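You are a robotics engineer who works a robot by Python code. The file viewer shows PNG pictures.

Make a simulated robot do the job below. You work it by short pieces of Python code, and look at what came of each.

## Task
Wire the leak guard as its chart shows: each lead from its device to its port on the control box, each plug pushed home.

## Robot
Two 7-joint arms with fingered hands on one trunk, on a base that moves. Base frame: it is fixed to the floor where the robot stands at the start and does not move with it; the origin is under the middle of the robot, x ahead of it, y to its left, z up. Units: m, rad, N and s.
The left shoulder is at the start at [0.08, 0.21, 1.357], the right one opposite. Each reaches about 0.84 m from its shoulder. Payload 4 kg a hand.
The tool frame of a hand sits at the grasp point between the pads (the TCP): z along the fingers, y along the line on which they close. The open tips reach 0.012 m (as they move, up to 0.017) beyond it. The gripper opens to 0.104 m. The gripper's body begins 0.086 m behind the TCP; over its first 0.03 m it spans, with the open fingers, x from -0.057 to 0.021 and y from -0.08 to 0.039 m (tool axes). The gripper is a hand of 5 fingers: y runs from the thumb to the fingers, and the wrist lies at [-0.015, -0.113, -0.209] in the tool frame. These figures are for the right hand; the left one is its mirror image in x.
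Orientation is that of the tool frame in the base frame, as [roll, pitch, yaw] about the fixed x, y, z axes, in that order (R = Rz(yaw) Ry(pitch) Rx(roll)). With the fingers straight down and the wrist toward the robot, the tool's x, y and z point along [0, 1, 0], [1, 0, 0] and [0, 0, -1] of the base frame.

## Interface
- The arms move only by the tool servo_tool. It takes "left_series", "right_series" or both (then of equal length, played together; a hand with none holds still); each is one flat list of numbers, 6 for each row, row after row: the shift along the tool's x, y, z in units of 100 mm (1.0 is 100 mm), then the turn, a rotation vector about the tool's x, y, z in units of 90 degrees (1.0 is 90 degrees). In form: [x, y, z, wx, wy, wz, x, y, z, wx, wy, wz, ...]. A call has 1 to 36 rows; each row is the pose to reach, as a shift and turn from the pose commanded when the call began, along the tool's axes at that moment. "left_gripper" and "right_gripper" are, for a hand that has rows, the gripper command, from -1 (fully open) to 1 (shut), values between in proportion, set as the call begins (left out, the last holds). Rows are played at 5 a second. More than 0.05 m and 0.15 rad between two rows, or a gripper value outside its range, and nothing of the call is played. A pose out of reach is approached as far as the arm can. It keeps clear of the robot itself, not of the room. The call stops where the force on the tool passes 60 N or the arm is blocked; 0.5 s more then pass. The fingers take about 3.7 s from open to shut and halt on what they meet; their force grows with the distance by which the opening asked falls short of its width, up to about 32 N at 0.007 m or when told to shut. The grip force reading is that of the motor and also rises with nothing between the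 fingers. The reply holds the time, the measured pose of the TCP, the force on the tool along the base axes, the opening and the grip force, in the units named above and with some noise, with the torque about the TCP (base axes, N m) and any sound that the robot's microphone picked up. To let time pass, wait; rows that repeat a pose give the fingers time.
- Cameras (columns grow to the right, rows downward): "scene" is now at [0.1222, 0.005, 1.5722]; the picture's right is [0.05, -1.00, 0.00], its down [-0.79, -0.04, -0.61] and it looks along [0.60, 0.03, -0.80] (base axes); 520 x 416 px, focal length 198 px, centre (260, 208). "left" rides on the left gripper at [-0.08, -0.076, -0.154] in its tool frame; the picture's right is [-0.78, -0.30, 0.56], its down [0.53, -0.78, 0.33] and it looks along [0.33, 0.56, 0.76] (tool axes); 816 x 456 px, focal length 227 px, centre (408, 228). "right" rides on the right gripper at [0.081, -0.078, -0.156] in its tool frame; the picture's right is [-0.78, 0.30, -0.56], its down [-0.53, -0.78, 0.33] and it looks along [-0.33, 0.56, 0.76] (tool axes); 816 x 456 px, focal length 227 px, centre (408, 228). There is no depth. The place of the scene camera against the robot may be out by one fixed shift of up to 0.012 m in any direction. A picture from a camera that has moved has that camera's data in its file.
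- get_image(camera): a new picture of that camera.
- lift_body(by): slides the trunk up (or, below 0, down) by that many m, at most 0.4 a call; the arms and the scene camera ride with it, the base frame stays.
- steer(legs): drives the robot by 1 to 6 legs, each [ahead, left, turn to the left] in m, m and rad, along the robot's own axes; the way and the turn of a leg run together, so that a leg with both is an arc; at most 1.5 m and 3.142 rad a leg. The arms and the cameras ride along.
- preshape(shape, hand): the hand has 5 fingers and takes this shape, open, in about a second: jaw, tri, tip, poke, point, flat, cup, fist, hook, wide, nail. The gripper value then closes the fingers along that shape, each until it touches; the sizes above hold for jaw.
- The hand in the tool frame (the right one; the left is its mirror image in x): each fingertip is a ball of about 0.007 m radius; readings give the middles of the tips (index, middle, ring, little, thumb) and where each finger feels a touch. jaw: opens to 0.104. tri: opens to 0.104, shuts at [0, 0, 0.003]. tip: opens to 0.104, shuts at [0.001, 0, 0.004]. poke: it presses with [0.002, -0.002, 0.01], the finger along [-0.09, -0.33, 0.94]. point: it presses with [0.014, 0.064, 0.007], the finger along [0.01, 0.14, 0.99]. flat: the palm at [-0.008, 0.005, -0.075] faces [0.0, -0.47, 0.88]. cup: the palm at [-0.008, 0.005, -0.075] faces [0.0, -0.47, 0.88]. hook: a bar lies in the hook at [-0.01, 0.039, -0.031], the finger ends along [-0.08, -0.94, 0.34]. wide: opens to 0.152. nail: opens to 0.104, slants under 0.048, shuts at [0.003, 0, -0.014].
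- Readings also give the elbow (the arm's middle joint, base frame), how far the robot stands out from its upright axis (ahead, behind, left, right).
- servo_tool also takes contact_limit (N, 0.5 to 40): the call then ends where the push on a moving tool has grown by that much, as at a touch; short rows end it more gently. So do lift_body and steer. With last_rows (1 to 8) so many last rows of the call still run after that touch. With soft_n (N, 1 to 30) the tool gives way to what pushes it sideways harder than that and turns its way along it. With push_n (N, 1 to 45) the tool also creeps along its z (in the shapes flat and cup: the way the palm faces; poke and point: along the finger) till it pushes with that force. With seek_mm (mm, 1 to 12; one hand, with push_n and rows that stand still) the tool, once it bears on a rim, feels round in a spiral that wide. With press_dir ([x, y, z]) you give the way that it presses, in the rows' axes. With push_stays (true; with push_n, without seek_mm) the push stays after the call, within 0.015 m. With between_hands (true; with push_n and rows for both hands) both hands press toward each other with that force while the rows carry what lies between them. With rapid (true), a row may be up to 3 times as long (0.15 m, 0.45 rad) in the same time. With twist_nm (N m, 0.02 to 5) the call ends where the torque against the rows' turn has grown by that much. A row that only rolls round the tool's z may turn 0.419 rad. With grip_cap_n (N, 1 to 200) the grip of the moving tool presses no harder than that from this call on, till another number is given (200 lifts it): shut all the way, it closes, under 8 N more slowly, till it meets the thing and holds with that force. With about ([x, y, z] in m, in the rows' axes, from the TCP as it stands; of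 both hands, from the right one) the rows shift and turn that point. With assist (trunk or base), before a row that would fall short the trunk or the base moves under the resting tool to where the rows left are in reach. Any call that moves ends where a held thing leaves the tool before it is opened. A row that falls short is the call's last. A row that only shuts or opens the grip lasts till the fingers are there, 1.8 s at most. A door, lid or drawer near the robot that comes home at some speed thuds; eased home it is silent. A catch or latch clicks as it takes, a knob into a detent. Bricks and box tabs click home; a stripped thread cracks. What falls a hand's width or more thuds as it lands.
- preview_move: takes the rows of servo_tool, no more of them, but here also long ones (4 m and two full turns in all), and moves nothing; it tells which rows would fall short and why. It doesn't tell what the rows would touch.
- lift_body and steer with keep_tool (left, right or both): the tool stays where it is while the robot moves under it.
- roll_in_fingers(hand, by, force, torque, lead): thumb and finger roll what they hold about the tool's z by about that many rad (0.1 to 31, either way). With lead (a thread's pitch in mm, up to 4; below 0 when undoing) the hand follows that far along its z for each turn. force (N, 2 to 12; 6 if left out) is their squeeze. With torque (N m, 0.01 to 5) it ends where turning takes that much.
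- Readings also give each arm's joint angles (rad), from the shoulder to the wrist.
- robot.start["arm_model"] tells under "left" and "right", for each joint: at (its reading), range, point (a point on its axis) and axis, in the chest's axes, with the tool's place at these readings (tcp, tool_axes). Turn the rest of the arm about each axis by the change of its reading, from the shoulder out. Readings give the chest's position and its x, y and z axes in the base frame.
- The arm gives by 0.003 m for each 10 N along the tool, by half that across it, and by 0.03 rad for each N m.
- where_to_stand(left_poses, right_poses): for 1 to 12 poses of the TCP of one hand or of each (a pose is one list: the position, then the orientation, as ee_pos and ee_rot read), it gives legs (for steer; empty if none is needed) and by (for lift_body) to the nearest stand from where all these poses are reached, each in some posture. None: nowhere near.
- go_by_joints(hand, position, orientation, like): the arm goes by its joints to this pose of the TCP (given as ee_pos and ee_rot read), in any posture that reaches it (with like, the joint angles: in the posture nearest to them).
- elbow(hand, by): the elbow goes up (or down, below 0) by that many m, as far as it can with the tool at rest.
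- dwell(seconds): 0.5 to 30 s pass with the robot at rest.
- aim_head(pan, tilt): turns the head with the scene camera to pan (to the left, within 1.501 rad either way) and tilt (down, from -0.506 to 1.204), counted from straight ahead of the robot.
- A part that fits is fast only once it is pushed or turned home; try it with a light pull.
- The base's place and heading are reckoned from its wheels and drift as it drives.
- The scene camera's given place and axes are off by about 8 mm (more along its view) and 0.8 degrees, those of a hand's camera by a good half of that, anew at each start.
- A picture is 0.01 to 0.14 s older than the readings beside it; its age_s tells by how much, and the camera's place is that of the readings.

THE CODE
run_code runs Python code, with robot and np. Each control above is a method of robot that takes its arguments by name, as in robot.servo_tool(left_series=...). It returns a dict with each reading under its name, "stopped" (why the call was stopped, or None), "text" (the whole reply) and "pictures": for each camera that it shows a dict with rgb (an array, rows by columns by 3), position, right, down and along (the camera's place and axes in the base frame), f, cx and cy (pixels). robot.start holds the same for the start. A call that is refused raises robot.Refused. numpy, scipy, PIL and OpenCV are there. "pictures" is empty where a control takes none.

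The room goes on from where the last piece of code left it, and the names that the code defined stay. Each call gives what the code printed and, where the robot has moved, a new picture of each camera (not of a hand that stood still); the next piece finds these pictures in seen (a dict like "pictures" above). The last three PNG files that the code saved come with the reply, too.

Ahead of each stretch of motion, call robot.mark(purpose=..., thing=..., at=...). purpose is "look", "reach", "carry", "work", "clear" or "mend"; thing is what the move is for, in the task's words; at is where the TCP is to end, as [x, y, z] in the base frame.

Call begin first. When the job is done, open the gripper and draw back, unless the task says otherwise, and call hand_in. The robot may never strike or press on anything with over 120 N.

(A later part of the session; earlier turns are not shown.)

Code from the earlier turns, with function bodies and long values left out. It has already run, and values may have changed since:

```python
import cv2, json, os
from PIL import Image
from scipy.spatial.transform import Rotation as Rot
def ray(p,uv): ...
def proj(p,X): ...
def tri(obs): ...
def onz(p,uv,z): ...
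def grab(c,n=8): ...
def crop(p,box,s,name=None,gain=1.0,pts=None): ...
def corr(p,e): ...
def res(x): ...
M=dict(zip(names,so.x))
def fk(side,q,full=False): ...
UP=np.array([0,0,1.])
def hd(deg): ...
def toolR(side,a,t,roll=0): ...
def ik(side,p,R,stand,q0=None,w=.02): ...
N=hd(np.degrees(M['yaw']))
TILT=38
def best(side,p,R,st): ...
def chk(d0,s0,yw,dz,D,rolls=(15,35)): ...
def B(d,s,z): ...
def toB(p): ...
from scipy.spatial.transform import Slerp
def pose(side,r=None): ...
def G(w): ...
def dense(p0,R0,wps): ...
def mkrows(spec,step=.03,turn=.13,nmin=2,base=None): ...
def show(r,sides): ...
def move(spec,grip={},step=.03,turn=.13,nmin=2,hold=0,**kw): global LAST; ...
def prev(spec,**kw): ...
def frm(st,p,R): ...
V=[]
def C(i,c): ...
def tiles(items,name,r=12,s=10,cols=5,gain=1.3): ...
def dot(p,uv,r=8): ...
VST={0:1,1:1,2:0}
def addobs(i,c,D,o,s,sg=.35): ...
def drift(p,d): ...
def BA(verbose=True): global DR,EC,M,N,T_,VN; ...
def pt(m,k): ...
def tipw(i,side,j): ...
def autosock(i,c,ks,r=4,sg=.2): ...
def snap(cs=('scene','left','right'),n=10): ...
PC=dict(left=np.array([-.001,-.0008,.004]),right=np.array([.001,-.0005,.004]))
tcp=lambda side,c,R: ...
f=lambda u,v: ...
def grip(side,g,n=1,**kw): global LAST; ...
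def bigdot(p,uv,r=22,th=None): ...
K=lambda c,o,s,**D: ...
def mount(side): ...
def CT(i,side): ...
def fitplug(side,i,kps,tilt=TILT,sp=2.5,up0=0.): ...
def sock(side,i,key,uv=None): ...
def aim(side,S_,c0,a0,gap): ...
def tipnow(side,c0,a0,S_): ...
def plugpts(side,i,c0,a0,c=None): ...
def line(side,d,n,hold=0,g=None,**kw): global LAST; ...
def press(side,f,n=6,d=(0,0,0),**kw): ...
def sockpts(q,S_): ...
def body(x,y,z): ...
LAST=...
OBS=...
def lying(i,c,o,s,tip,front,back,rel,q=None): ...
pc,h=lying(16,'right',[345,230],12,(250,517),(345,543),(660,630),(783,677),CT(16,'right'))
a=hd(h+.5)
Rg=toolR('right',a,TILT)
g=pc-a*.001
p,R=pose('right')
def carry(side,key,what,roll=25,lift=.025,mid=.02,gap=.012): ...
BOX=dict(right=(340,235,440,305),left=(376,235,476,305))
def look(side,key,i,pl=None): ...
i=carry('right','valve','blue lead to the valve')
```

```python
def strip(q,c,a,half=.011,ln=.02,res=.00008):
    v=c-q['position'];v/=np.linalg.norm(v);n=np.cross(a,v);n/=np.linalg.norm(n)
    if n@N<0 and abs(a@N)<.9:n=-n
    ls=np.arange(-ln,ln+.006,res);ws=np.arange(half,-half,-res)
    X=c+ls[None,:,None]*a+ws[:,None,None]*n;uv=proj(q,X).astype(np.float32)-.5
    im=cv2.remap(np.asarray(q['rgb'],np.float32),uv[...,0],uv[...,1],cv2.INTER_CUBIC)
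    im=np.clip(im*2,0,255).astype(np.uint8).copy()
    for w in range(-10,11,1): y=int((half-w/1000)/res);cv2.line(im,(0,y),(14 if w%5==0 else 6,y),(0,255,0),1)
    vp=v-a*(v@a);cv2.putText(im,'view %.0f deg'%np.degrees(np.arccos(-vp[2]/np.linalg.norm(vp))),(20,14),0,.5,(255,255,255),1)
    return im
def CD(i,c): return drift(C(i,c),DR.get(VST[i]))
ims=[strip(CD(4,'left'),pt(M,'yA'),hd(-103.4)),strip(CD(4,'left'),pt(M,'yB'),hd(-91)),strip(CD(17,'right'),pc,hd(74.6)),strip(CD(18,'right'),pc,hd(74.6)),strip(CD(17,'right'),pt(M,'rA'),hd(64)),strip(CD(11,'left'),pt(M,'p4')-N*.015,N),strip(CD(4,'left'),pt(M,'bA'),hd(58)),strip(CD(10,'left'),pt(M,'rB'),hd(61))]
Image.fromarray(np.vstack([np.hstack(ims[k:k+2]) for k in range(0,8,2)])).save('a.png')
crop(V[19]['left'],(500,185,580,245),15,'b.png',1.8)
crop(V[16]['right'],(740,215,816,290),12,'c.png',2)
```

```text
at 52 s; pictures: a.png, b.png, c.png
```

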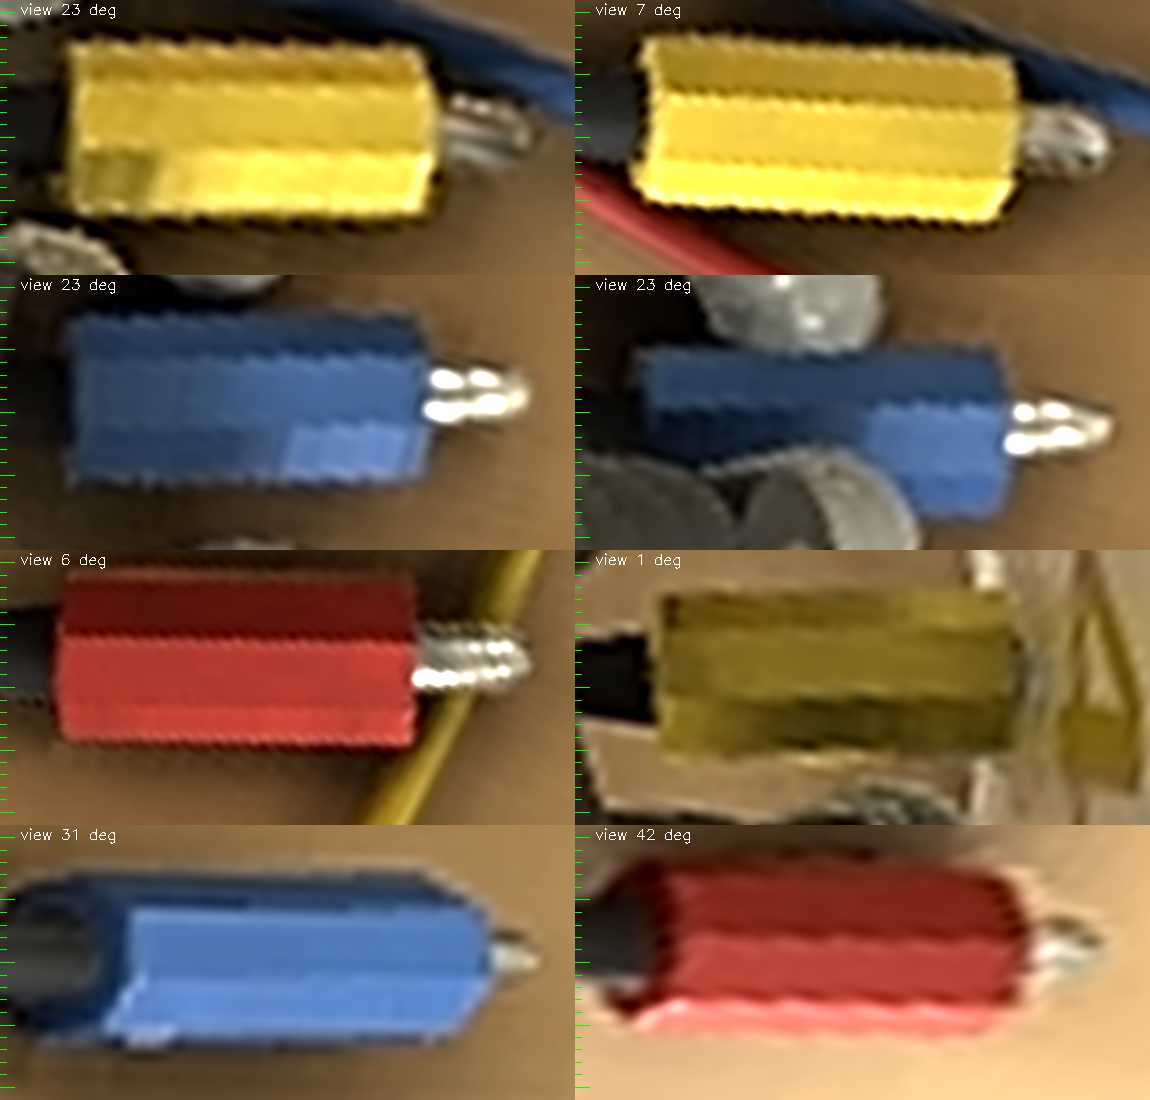

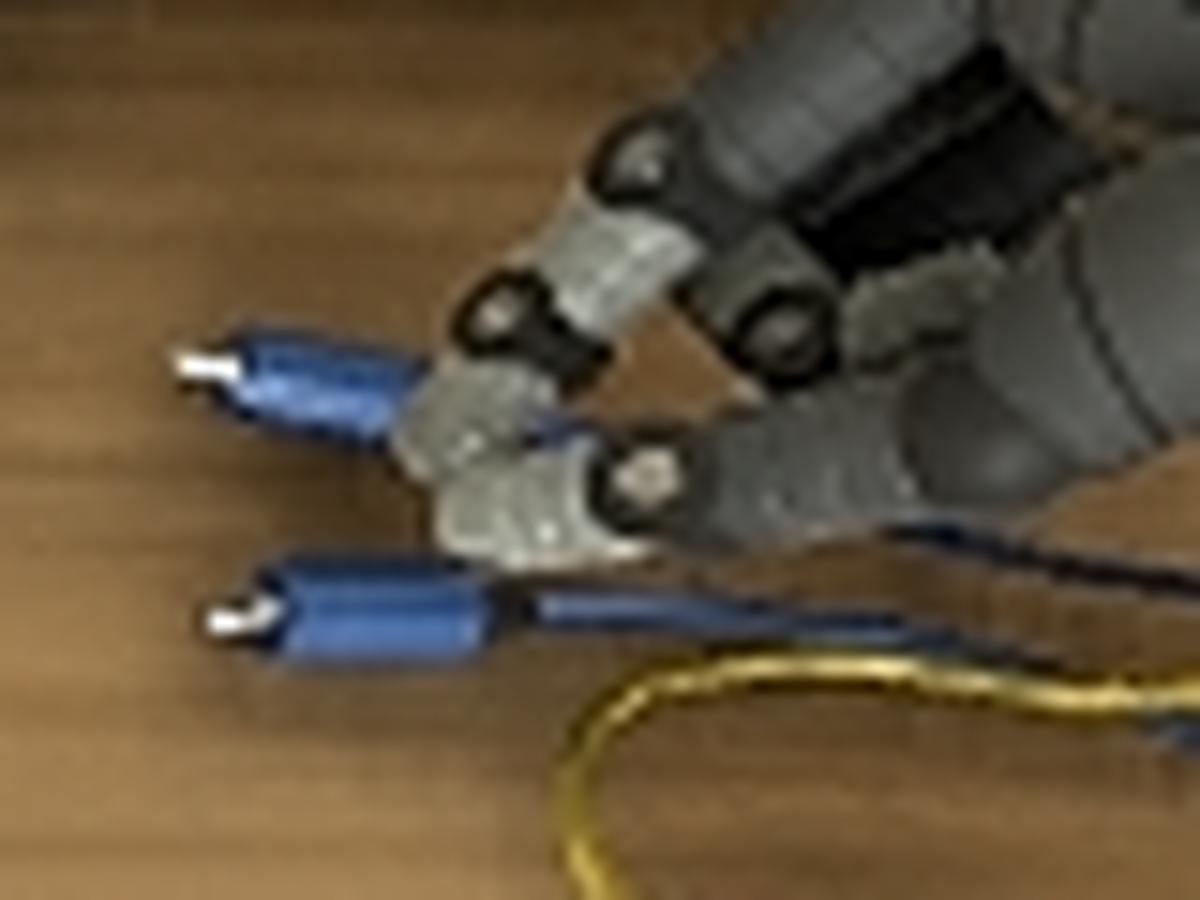

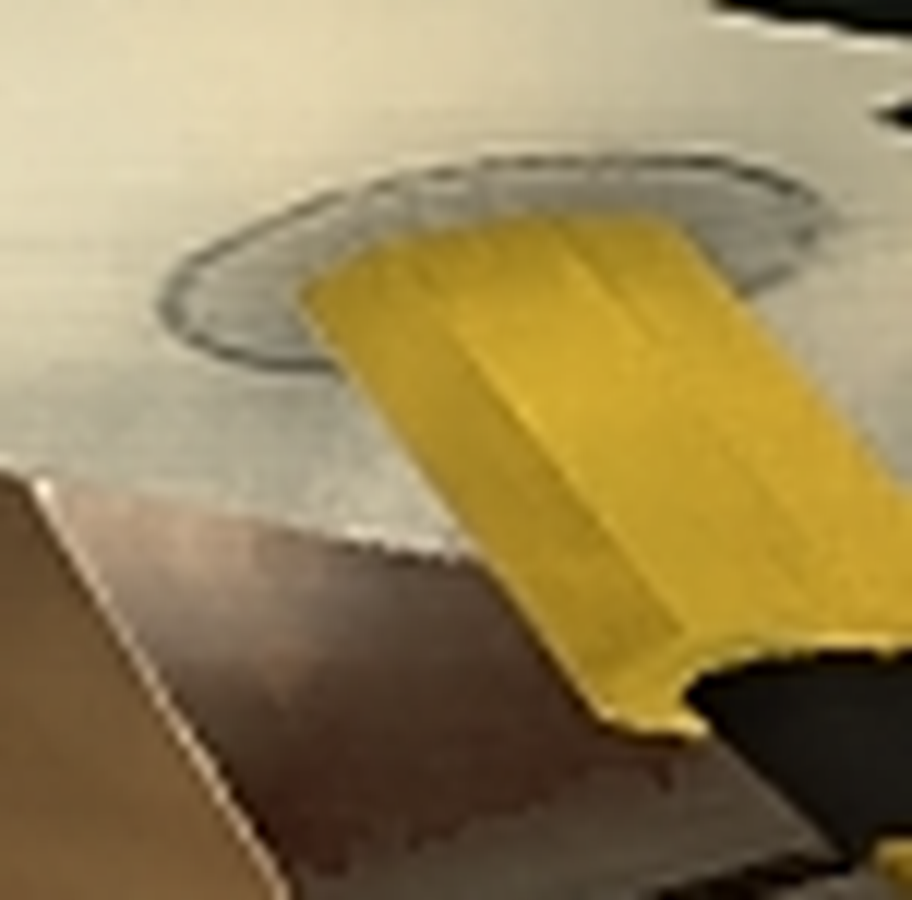

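```python
c2,h2=lying(19,'left',[500,185],15,(205,622),(278,615),(482,609),(540,607))
c2o,h2o=lying(16,'left',[500,180],10,(137,462),(184,460),(323,460),(360,460))
q=CT(19,'right');print(toB(onz(q,np.array([535,538])/12+[340,235],M['zt']+.008)))
pc2=pc+(c2-c2o);a=hd(h+h2-h2o);Rg=toolR('right',a,TILT);PC['right']=np.array([0,-.001,.0035]);g=pc2-a*.001;g[2]=.890
robot.mark(purpose='mend',thing='blue lead',at=tcp('right',g,Rg).tolist())
move(dict(right=[(tcp('right',g+UP*.018,Rg),Rg)]),grip=dict(right=G(.022)),nmin=4)
move(dict(right=[(tcp('right',g,Rg),Rg)]),step=.006)
p,R=pose('right');line('right',np.zeros(3),1,hold=3,push_n=5,press_dir=(R.T@-UP).tolist());print(LAST['right_fingertips'])
p,R=pose('right');print('pinch centre',toB(p+R@PC['right']),toB(g))
i=snap();crop(V[i]['right'],(360,230,450,310),12,'a.png',1.8)
crop(V[i]['left'],(500,200,590,250),13,'b.png',1.8)
```

```text
left centre [0.65   0.292  0.8882] heading 76.4 scale 1.059
left centre [0.6495 0.2919 0.8882] heading 74.0 scale 1.048
[0.6502 0.3159 0.8882]
t 53.6 stopped: None
  right [0.7035 0.1124 0.9112] B [0.6512 0.2888 0.9112] F(B) [-0.4  0.3 -0.3] w 0.0204 g 0.1 q [0.728, 0.41, -1.223, 1.529, 0.592, -0.791, 0.651]
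  > right joints allow a turn about the tool's z of: [2.967, -2.443]
  err right [0.4 0.1 0.4] [ 0.26 -0.36  0.14]
t 55.2 stopped: None
  right [0.7021 0.1115 0.8931] B [0.6501 0.2876 0.8931] F(B) [0.7 0.3 0.2] w 0.0204 g 0.2 q [0.73, 0.391, -1.229, 1.489, 0.59, -0.759, 0.623]
  > right joints allow a turn about the tool's z of: [2.967, -2.269]
  err right [-1.  -0.8  0.3] [-0.29  0.33  0.11]
t 56.2 stopped: None
  right [0.7017 0.1121 0.8917] B [0.6496 0.2881 0.8917] F(B) [-0.2 -1.   4.3] w 0.0214 g 0.1 q [0.728, 0.393, -1.229, 1.48, 0.597, -0.75, 0.616]
  > left_mean force: [-0.22, -0.11, 0.07]
  > right_mean force: [-0.3, -0.24, 2.97]
  > right_touch: [[-0.0051, 0.0178, 0.011], -, -, -, [-0.0051, -0.0216, 0.0106]]
  > right joints allow a turn about the tool's z of: [2.793, -2.269]
  moment [-0.0148  0.0168  0.06  ]
[[-0.0003, 0.0173, 0.0035], [-0.0091, -0.0033, -0.0473], [-0.0252, -0.0077, -0.0554], [-0.0355, -0.0077, -0.0624], [0.0009, -0.0186, 0.0033]]
pinch centre [0.6485 0.2902 0.8889] [0.6498 0.2907 0.89  ]
view 20
at 56 s; pictures: scene, right, a.png, b.png
```

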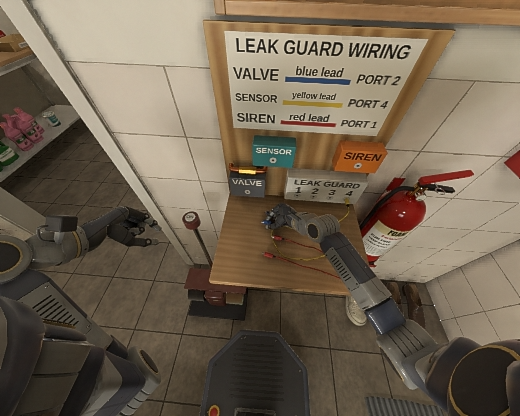

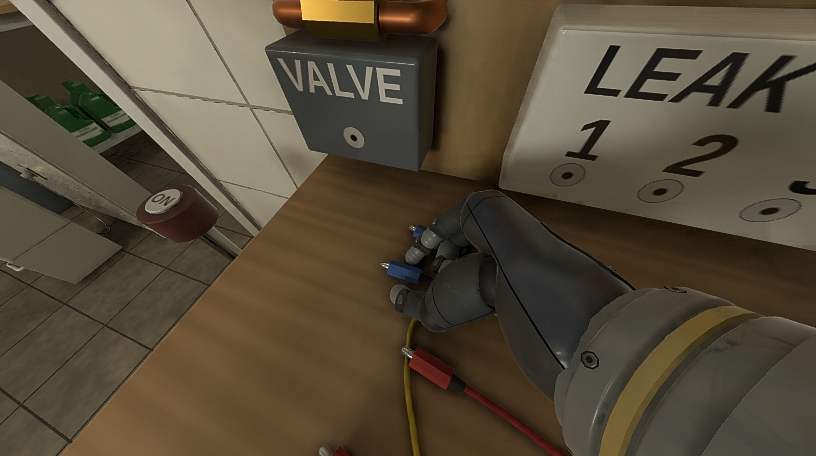

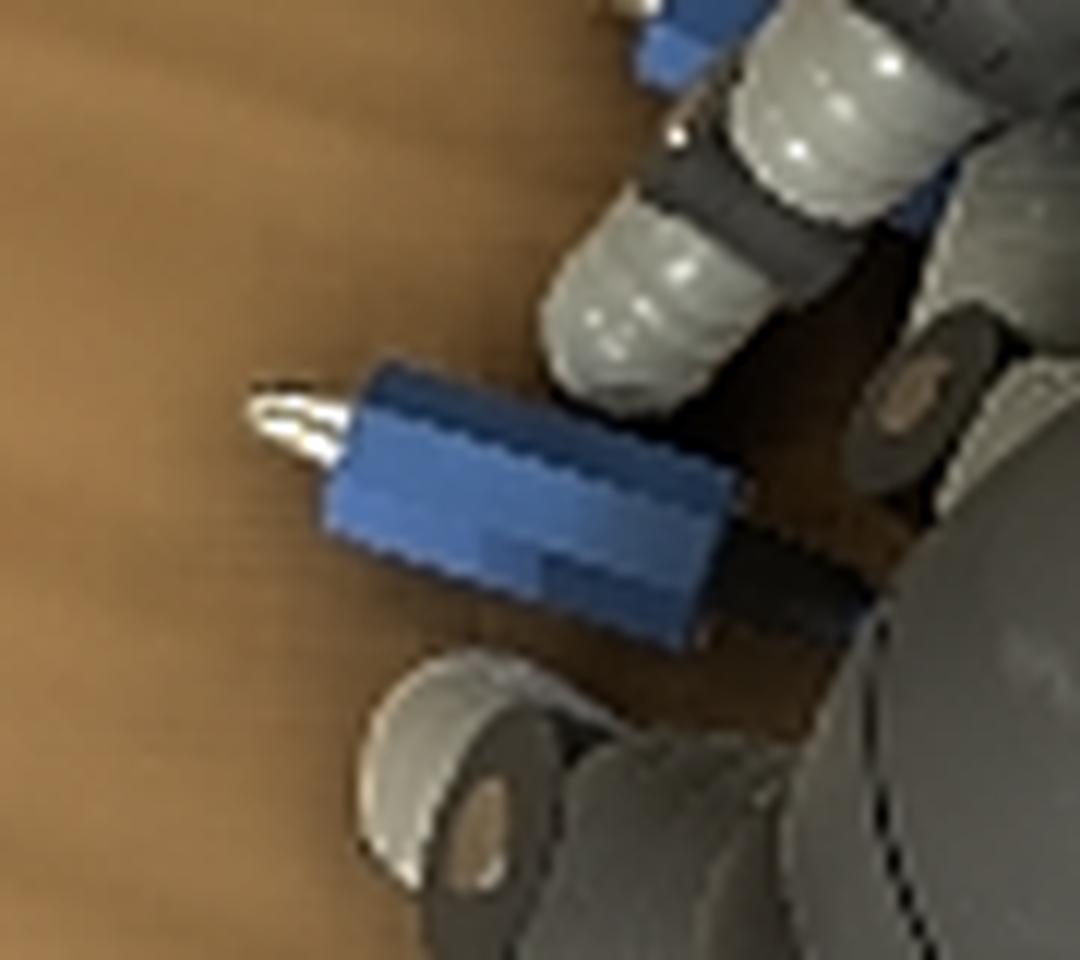

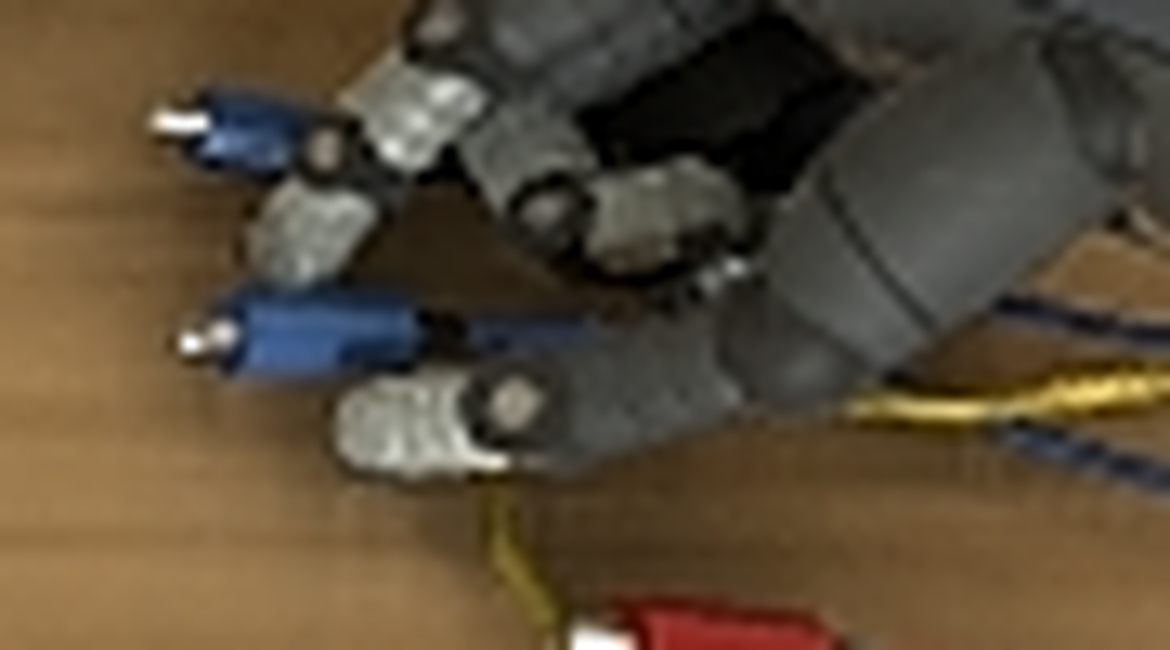

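```python
line('right',B(.0015,.001,0),1,hold=5,g=1,grip_cap_n=7);print(LAST['right_fingertips'])
i1=snap(['right'])
if LAST['right_grip_force']>5:
    line('right',UP*.012,4);print(LAST['right_fingertips'])
i2=snap(['right'])
Image.fromarray(np.vstack([np.array(crop(V[i]['right'],(370,250,440,295),15,None,1.8)) for i in (i1,i2)])).save('a.png')
```

```text
t 57.9 stopped: None
  right [0.7035 0.1127 0.8918] B [0.6512 0.2891 0.8918] F(B) [ 0.3 -0.5  3.3] w 0.0072 g 7.1 q [0.717, 0.398, -1.223, 1.473, 0.595, -0.747, 0.625]
  > left_mean force: [-0.09, 0.07, -0.12]
  > right_mean force: [-0.4, -0.54, 4.35]
  > right_touch: [[0.0006, 0.0059, 0.0059], -, -, -, [-0.0008, -0.0101, 0.0063]]
  > right joints allow a turn about the tool's z of: [2.793, -0.349]
  moment [-0.0199  0.0361 -0.01  ]
[[0.0021, 0.0101, 0.0033], [-0.0084, -0.0042, -0.0526], [-0.0245, -0.0072, -0.0621], [-0.0361, -0.0068, -0.0667], [0.0022, -0.0138, 0.003]]
view 21
t 59.0 stopped: None
  right [0.7035 0.1128 0.9015] B [0.6511 0.2892 0.9015] F(B) [ 0.   0.3 -0.3] w 0.0075 g 3.5 q [0.714, 0.403, -1.215, 1.501, 0.585, -0.78, 0.642]
  > right_touch: [[0.0005, 0.0043, 0.0048], -, -, -, [0.0, -0.0081, 0.0049]]
  > right joints allow a turn about the tool's z of: [2.967, -2.269]
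  moment [-0.0045 -0.0219  0.03  ]
[[0.0004, 0.0097, 0.0042], [-0.0079, -0.003, -0.0549], [-0.0252, -0.0063, -0.0614], [-0.0361, -0.0068, -0.0667], [0.0016, -0.0145, 0.003]]
view 22
at 59 s; pictures: scene, right, a.png
```

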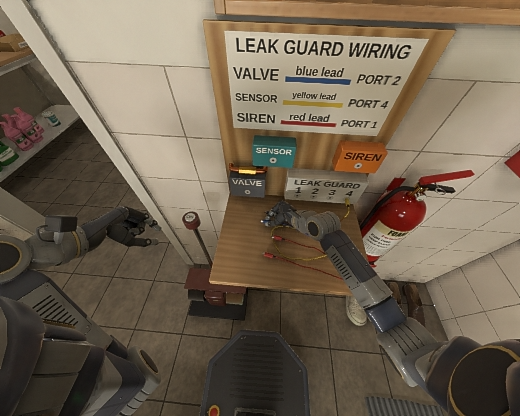

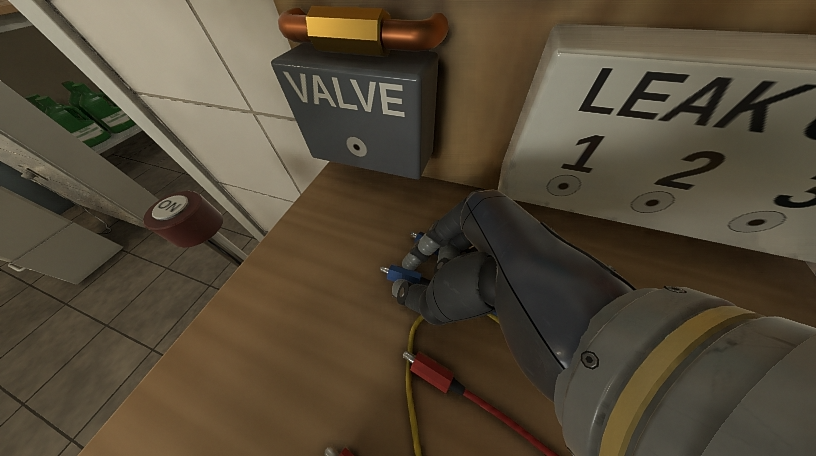

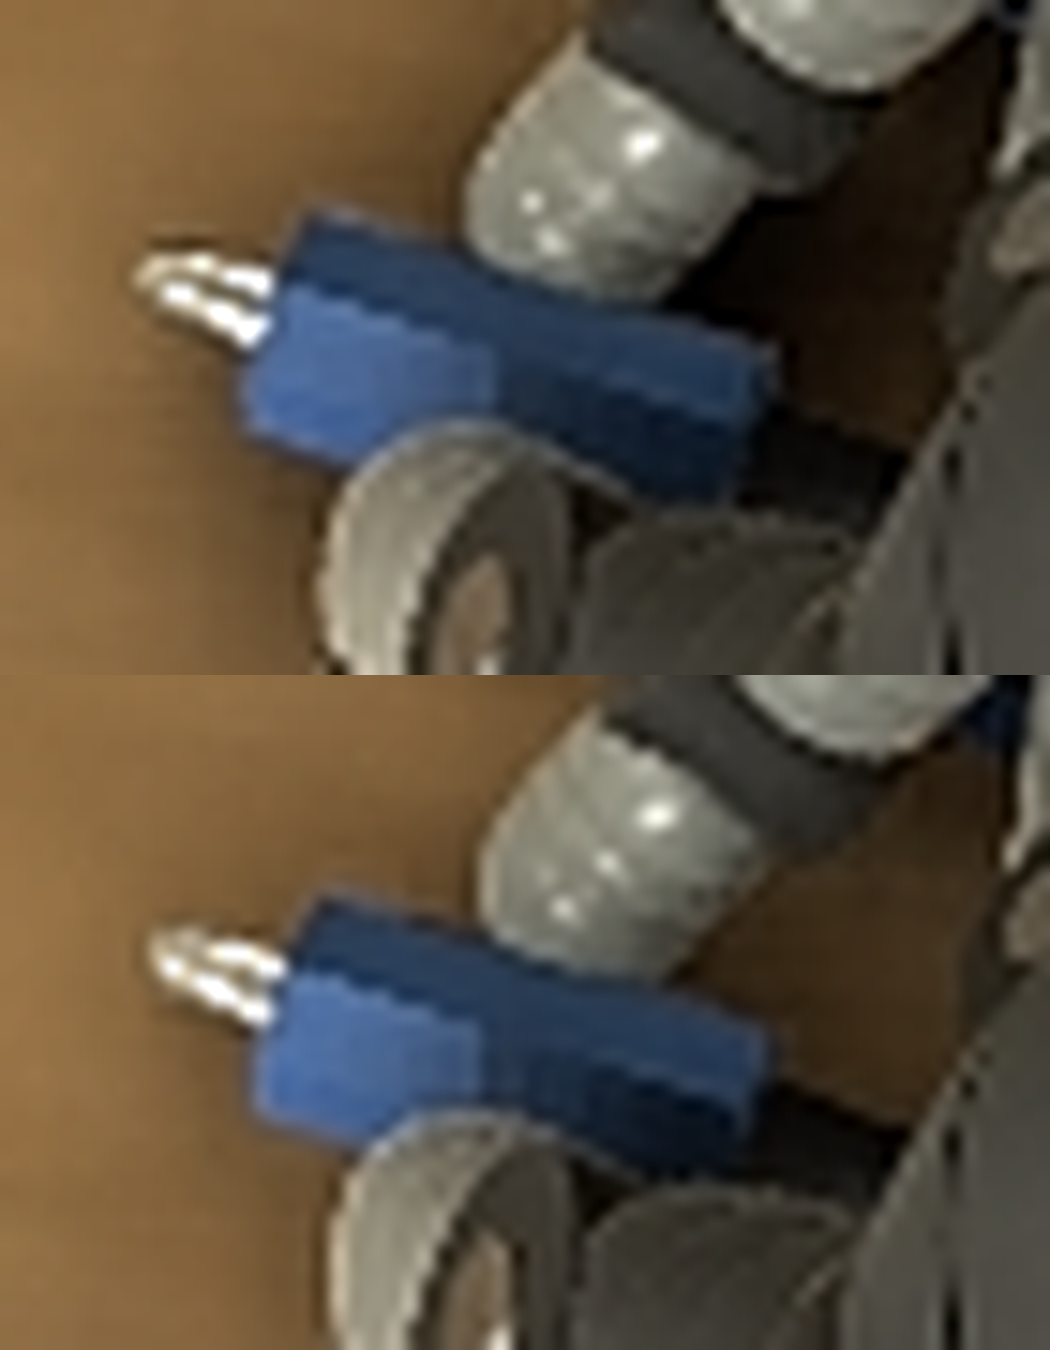

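```python
i=carry('right','valve','blue lead to the valve',lift=.012)
```

```text
24 rows: every row is in reach
right fingertips at the last pose, as now bent (base frame): [[0.775, 0.169, 0.942], [0.732, 0.175, 0.985], [0.716, 0.184, 0.982], [0.705, 0.189, 0.979], [0.78, 0.19, 0.953]]
t 64.3 stopped: None
  right [0.7735 0.1787 0.9494] B [0.7019 0.3709 0.9494] F(B) [-0.6 -0.2 -0.5] w 0.0075 g 3.7 q [-0.433, 0.819, -0.635, 1.014, -0.154, -1.649, 2.852]
  > right_touch: [[0.0003, 0.005, 0.0046], -, -, -, [-0.0007, -0.0081, 0.0052]]
  > right joints allow a turn about the tool's z of: [2.618, -6.283]
  err right [-0.1  0.4  0. ] [-0.08 -0.23 -0.19]
view 23
[[0.0004, 0.0097, 0.0042], [-0.0086, -0.0029, -0.0537], [-0.0252, -0.0063, -0.0614], [-0.0361, -0.0068, -0.0667], [0.0016, -0.0145, 0.003]]
other box (450, 150, 520, 220)
at 65 s; pictures: scene, right, a.png, b.png
```

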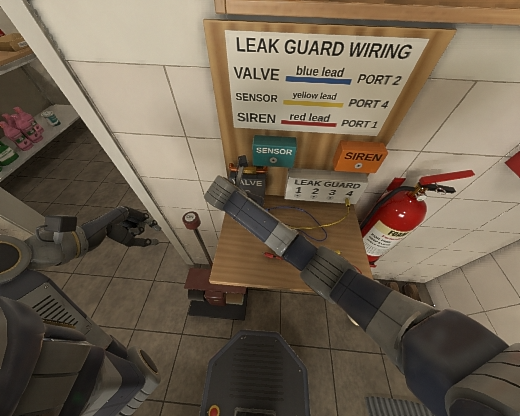

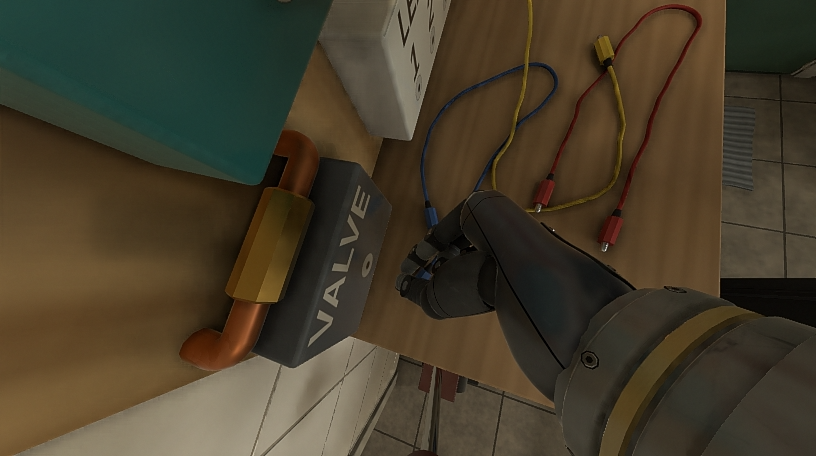

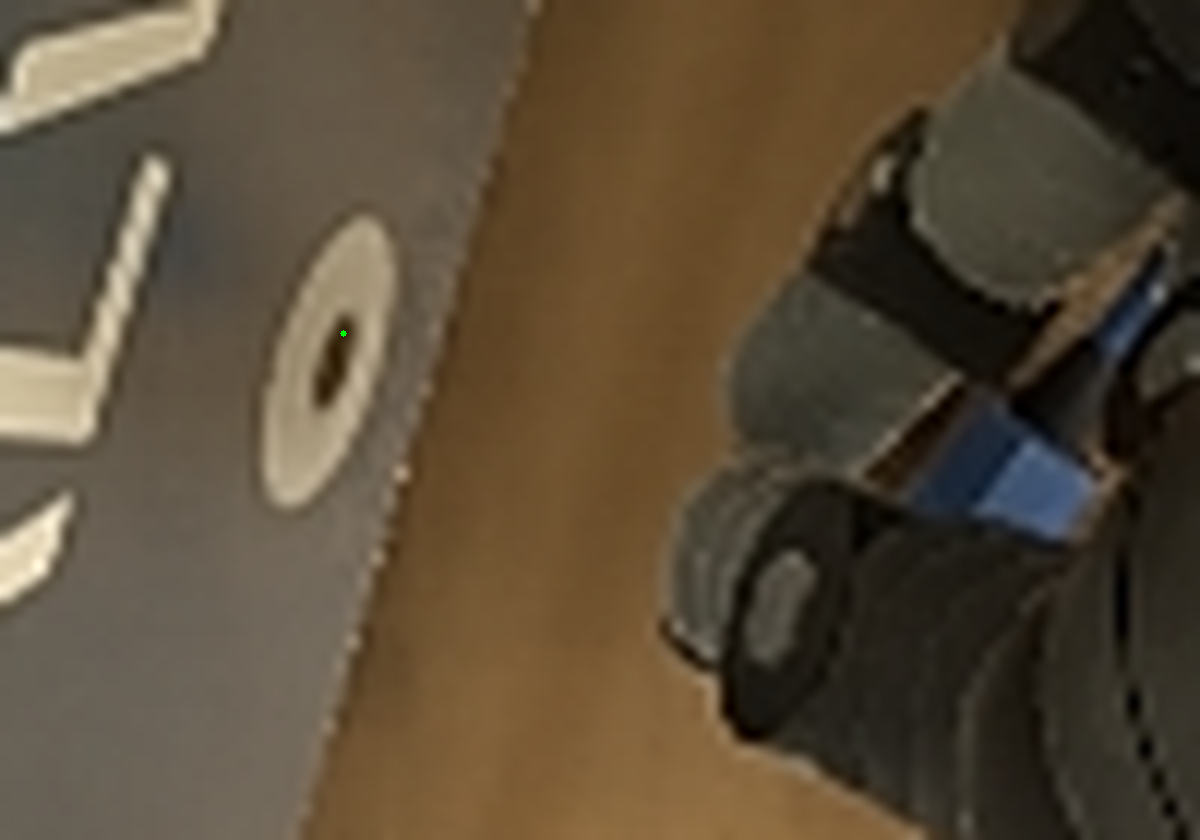

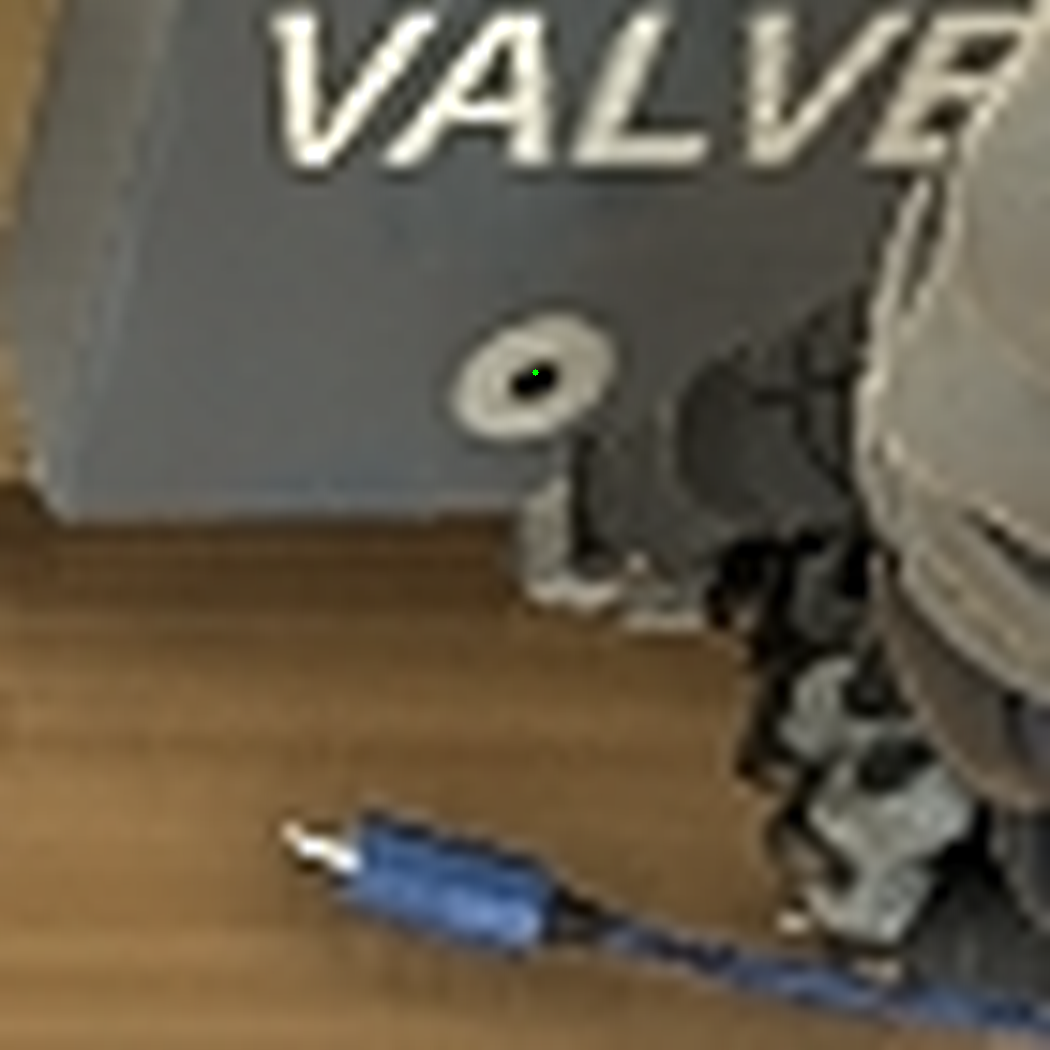

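```python
c3,h3=lying(23,'left',[450,150],15,(280,830),(356,860),(540,912),(606,935))
crop(V[23]['left'],(455,160,700,310),5,'a.png',1.8)
crop(V[23]['right'],(400,0,720,280),4,'b.png',2.2)
Image.fromarray(np.hstack([np.array(crop(V[1]['right'],(150,140,225,215),8,None,2.2)),np.array(crop(V[1]['left'],(666,235,816,385),4,None,2.2))])).save('c.png')
```

```text
left centre [0.6962 0.379  0.8882] heading 49.9 scale 1.018
at 65 s; pictures: a.png, b.png, c.png
```

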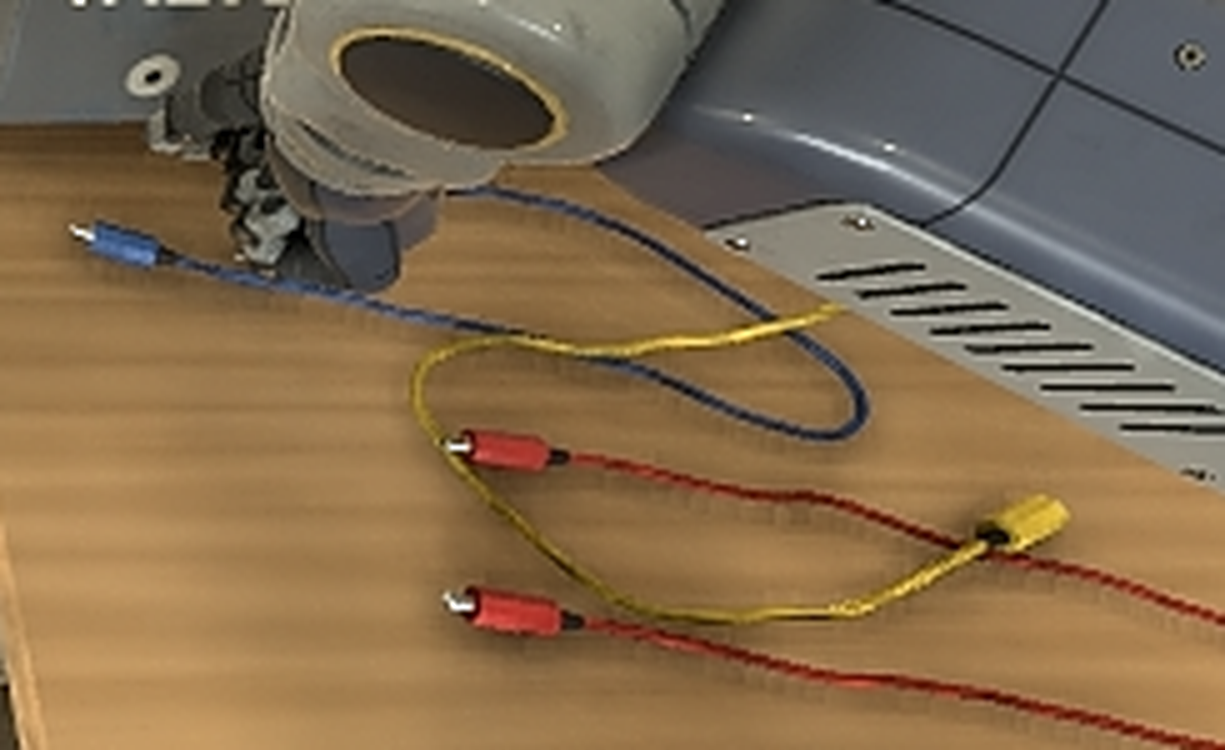

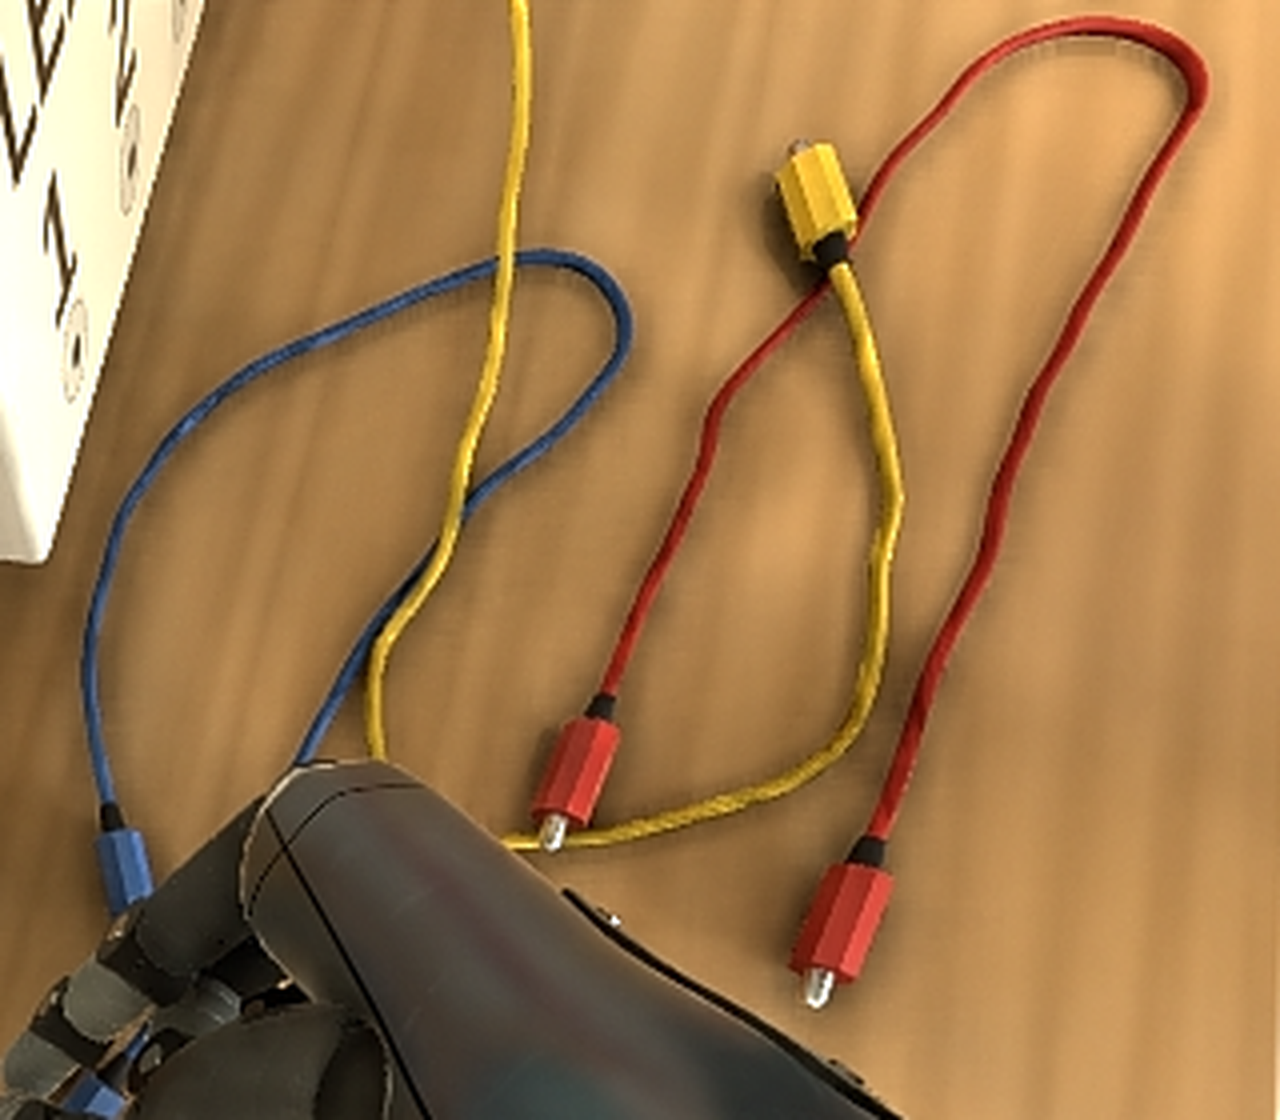

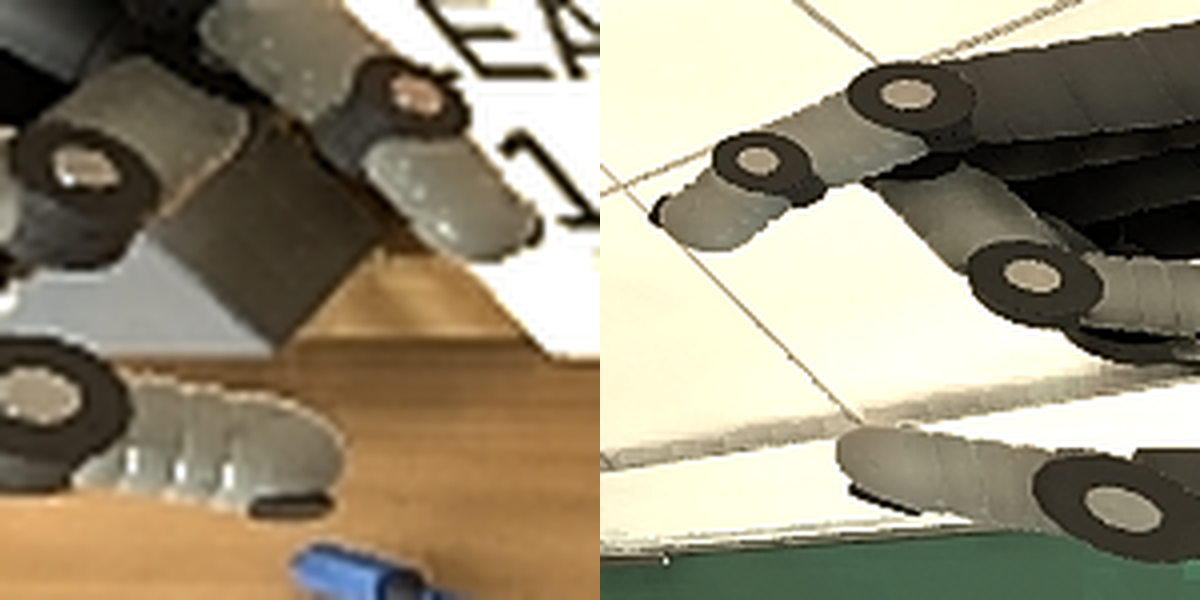

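```python
def ontool(i,c,side,uv,x):
    p,R=pose(side,V[i]['r']);o,d=ray(C(i,c),uv);o=(o-p)@R;d=d@R;return o+d*(x-o[0])/d[0]
for n,uv,x in [('dip',(415,222),.008),('pip',(517,125),.011),('pip back',(500,92),.003),('prox back',(700,5),.005)]:
    print(n,ontool(16,'left','right',np.array(uv)/10+[500,180],x))
for n,uv,x in [('dip',(665,400),-.008),('pip',(590,332),-.011),('pip back',(605,310),-.003),('mcp back',(345,237),-.008),('mcp',(350,290),-.018)]:
    print(n,ontool(3,'right','left',np.array(uv)/6+[150,150],x))
crop(V[20]['left'],(500,150,680,270),7,'a.png',1.8)
st=np.array(LAST['robot x, y, heading']+[-.06])
for t in (0,15,40): print(t,ik('right',c3,toolR('right',hd(50),t),st,q0=V[20]['r']['right_joint angles'])[:3])
```

```text
dip [ 0.008   0.0274 -0.0091]
pip [ 0.011   0.0338 -0.0334]
pip back [ 0.003   0.0485 -0.0329]
prox back [ 0.005   0.0416 -0.0687]
dip [-0.008   0.0325 -0.0097]
pip [-0.011   0.0401 -0.0337]
pip back [-0.003   0.0541 -0.0323]
mcp back [-0.008   0.0359 -0.0883]
mcp [-0.018   0.0167 -0.0813]
0 (array([-0.328 ,  1.0136, -1.1809,  0.7622,  0.2668, -1.3998,  1.6086]), np.float64(0.000675011456581859), np.float64(0.6073410045753307))
15 (array([-0.1475,  0.8354, -1.1199,  1.0363,  0.0744, -1.2711,  1.7138]), np.float64(0.0005984255080579119), np.float64(0.7360621635022642))
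40 (array([ 0.0577,  0.5107, -1.0068,  1.2406, -0.2398, -0.8501,  1.8473]), np.float64(0.0008800416310794706), np.float64(1.1546272494983916))
at 65 s; pictures: a.png
```

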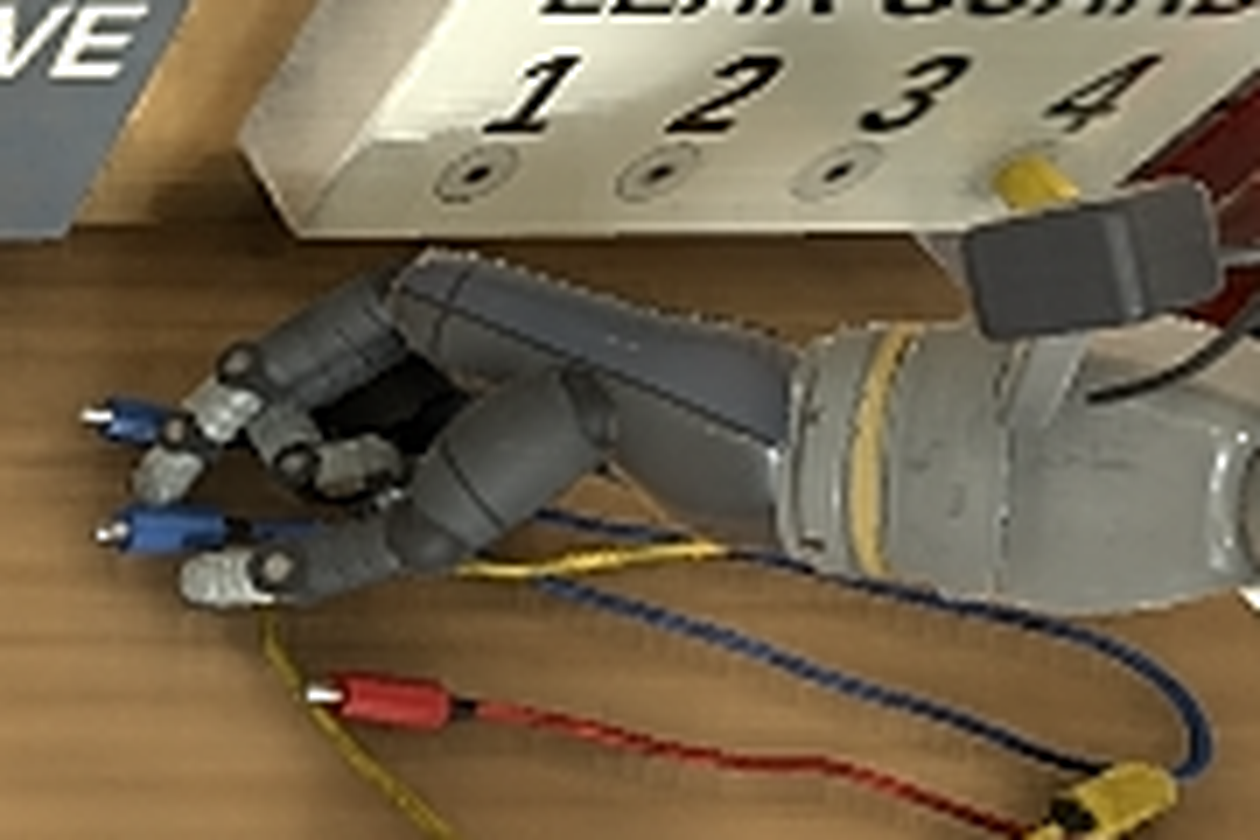

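```python
OBS.append((23,'right','valve',np.array([333,365])/12+[340,235],.2));autosock(23,'right',['p1'],4,.3);BA()
PC['right']=np.array([0,-.0017,.0035])
c3,h3=lying(23,'left',[450,150],15,(280,830),(356,860),(540,912),(606,935))
a=hd(h3);Rg=toolR('right',a,32);p,R=pose('right')
hov=tcp('right',c3-a*.018+UP*.024,Rg)
spec=dict(right=[(p*.5+hov*.5-N*.012,Slerp([0,1],Rot.from_matrix([R,Rg]))(.55).as_matrix()),(hov,Rg)]);r=prev(spec)
if r['text'].startswith('every row'):
    robot.mark(purpose='mend',thing='blue lead',at=tcp('right',c3,Rg).tolist())
    move(spec,grip=dict(right=G(.021)));i=snap();print(LAST['right_fingertips'])
    crop(V[i]['right'],(345,230,445,320),12,'a.png',1.8,pts=[proj(CT(i,'right'),c3)])
    crop(V[i]['left'],(450,150,570,240),10,'b.png',1.8)
```

```text
rms 0.7141868086482394 [((2, 'scene', 'vTR'), [-1.3, 0.8]), ((3, 'scene', 'p2'), [-0.5, 0.1]), ((3, 'left', 'F3l0'), [2.1, 0.6]), ((16, 'right', 'F16r0'), [1.0, -2.1])]
{'yaw': (-0.2592, 1.4), 'zt': (0.8803, 0.6), 'cd': (0.7397, 0.4), 'cs': (0.0975, 1.0), 'czs': (0.9476, 0.5), 'pp': (0.0602, 0.1), 'vd': (0.7401, 0.5), 'vs': (0.3734, 1.0), 'vzs': (0.9473, 0.6), 'ed': (0.7398, 0.5), 'es': (0.288, 1.0), 'ezs': (1.103, 0.5), 'id': (0.7398, 0.4), 'is': (0.0274, 1.0), 'izs': (1.1031, 0.5), 'yAd': (0.5976, 0.5), 'yAs': (0.0468, 1.0)}
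[[-0.0035  0.0089  0.0075  0.0033  0.0085 -0.0114  0.0002]
 [ 0.0005 -0.0023 -0.0145  0.0013  0.0033  0.0074 -0.0001]
 [-0.001  -0.0026 -0.006   0.0017 -0.0026 -0.0033  0.0002]] {0: array([0.0016, 0.0014, 0.0002]), 1: array([ 0.0013, -0.0005,  0.0005])}
left centre [0.6962 0.3795 0.8883] heading 49.9 scale 1.018
12 rows: every row is in reach
right fingertips at the last pose, as now bent (base frame): [[0.766, 0.17, 0.911], [0.735, 0.149, 0.952], [0.721, 0.136, 0.95], [0.712, 0.127, 0.949], [0.754, 0.177, 0.912]]
t 68.4 stopped: None
  right [0.7602 0.1706 0.9147] B [0.6911 0.3597 0.9147] F(B) [0.7 0.2 0.2] w 0.0187 g 0.1 q [0.094, 0.595, -1.068, 1.354, -0.112, -1.094, 1.73]
  > right joints allow a turn about the tool's z of: [2.269, -6.283]
  err right [ 1.5 -1.5 -0.6] [0.32 0.15 0.02]
view 24
[[-0.0001, 0.0181, 0.0036], [-0.008, -0.0041, -0.0468], [-0.0244, -0.0061, -0.0551], [-0.0363, -0.0082, -0.0618], [0.0, -0.0179, 0.0028]]
at 68 s; pictures: scene, right, a.png, b.png
```

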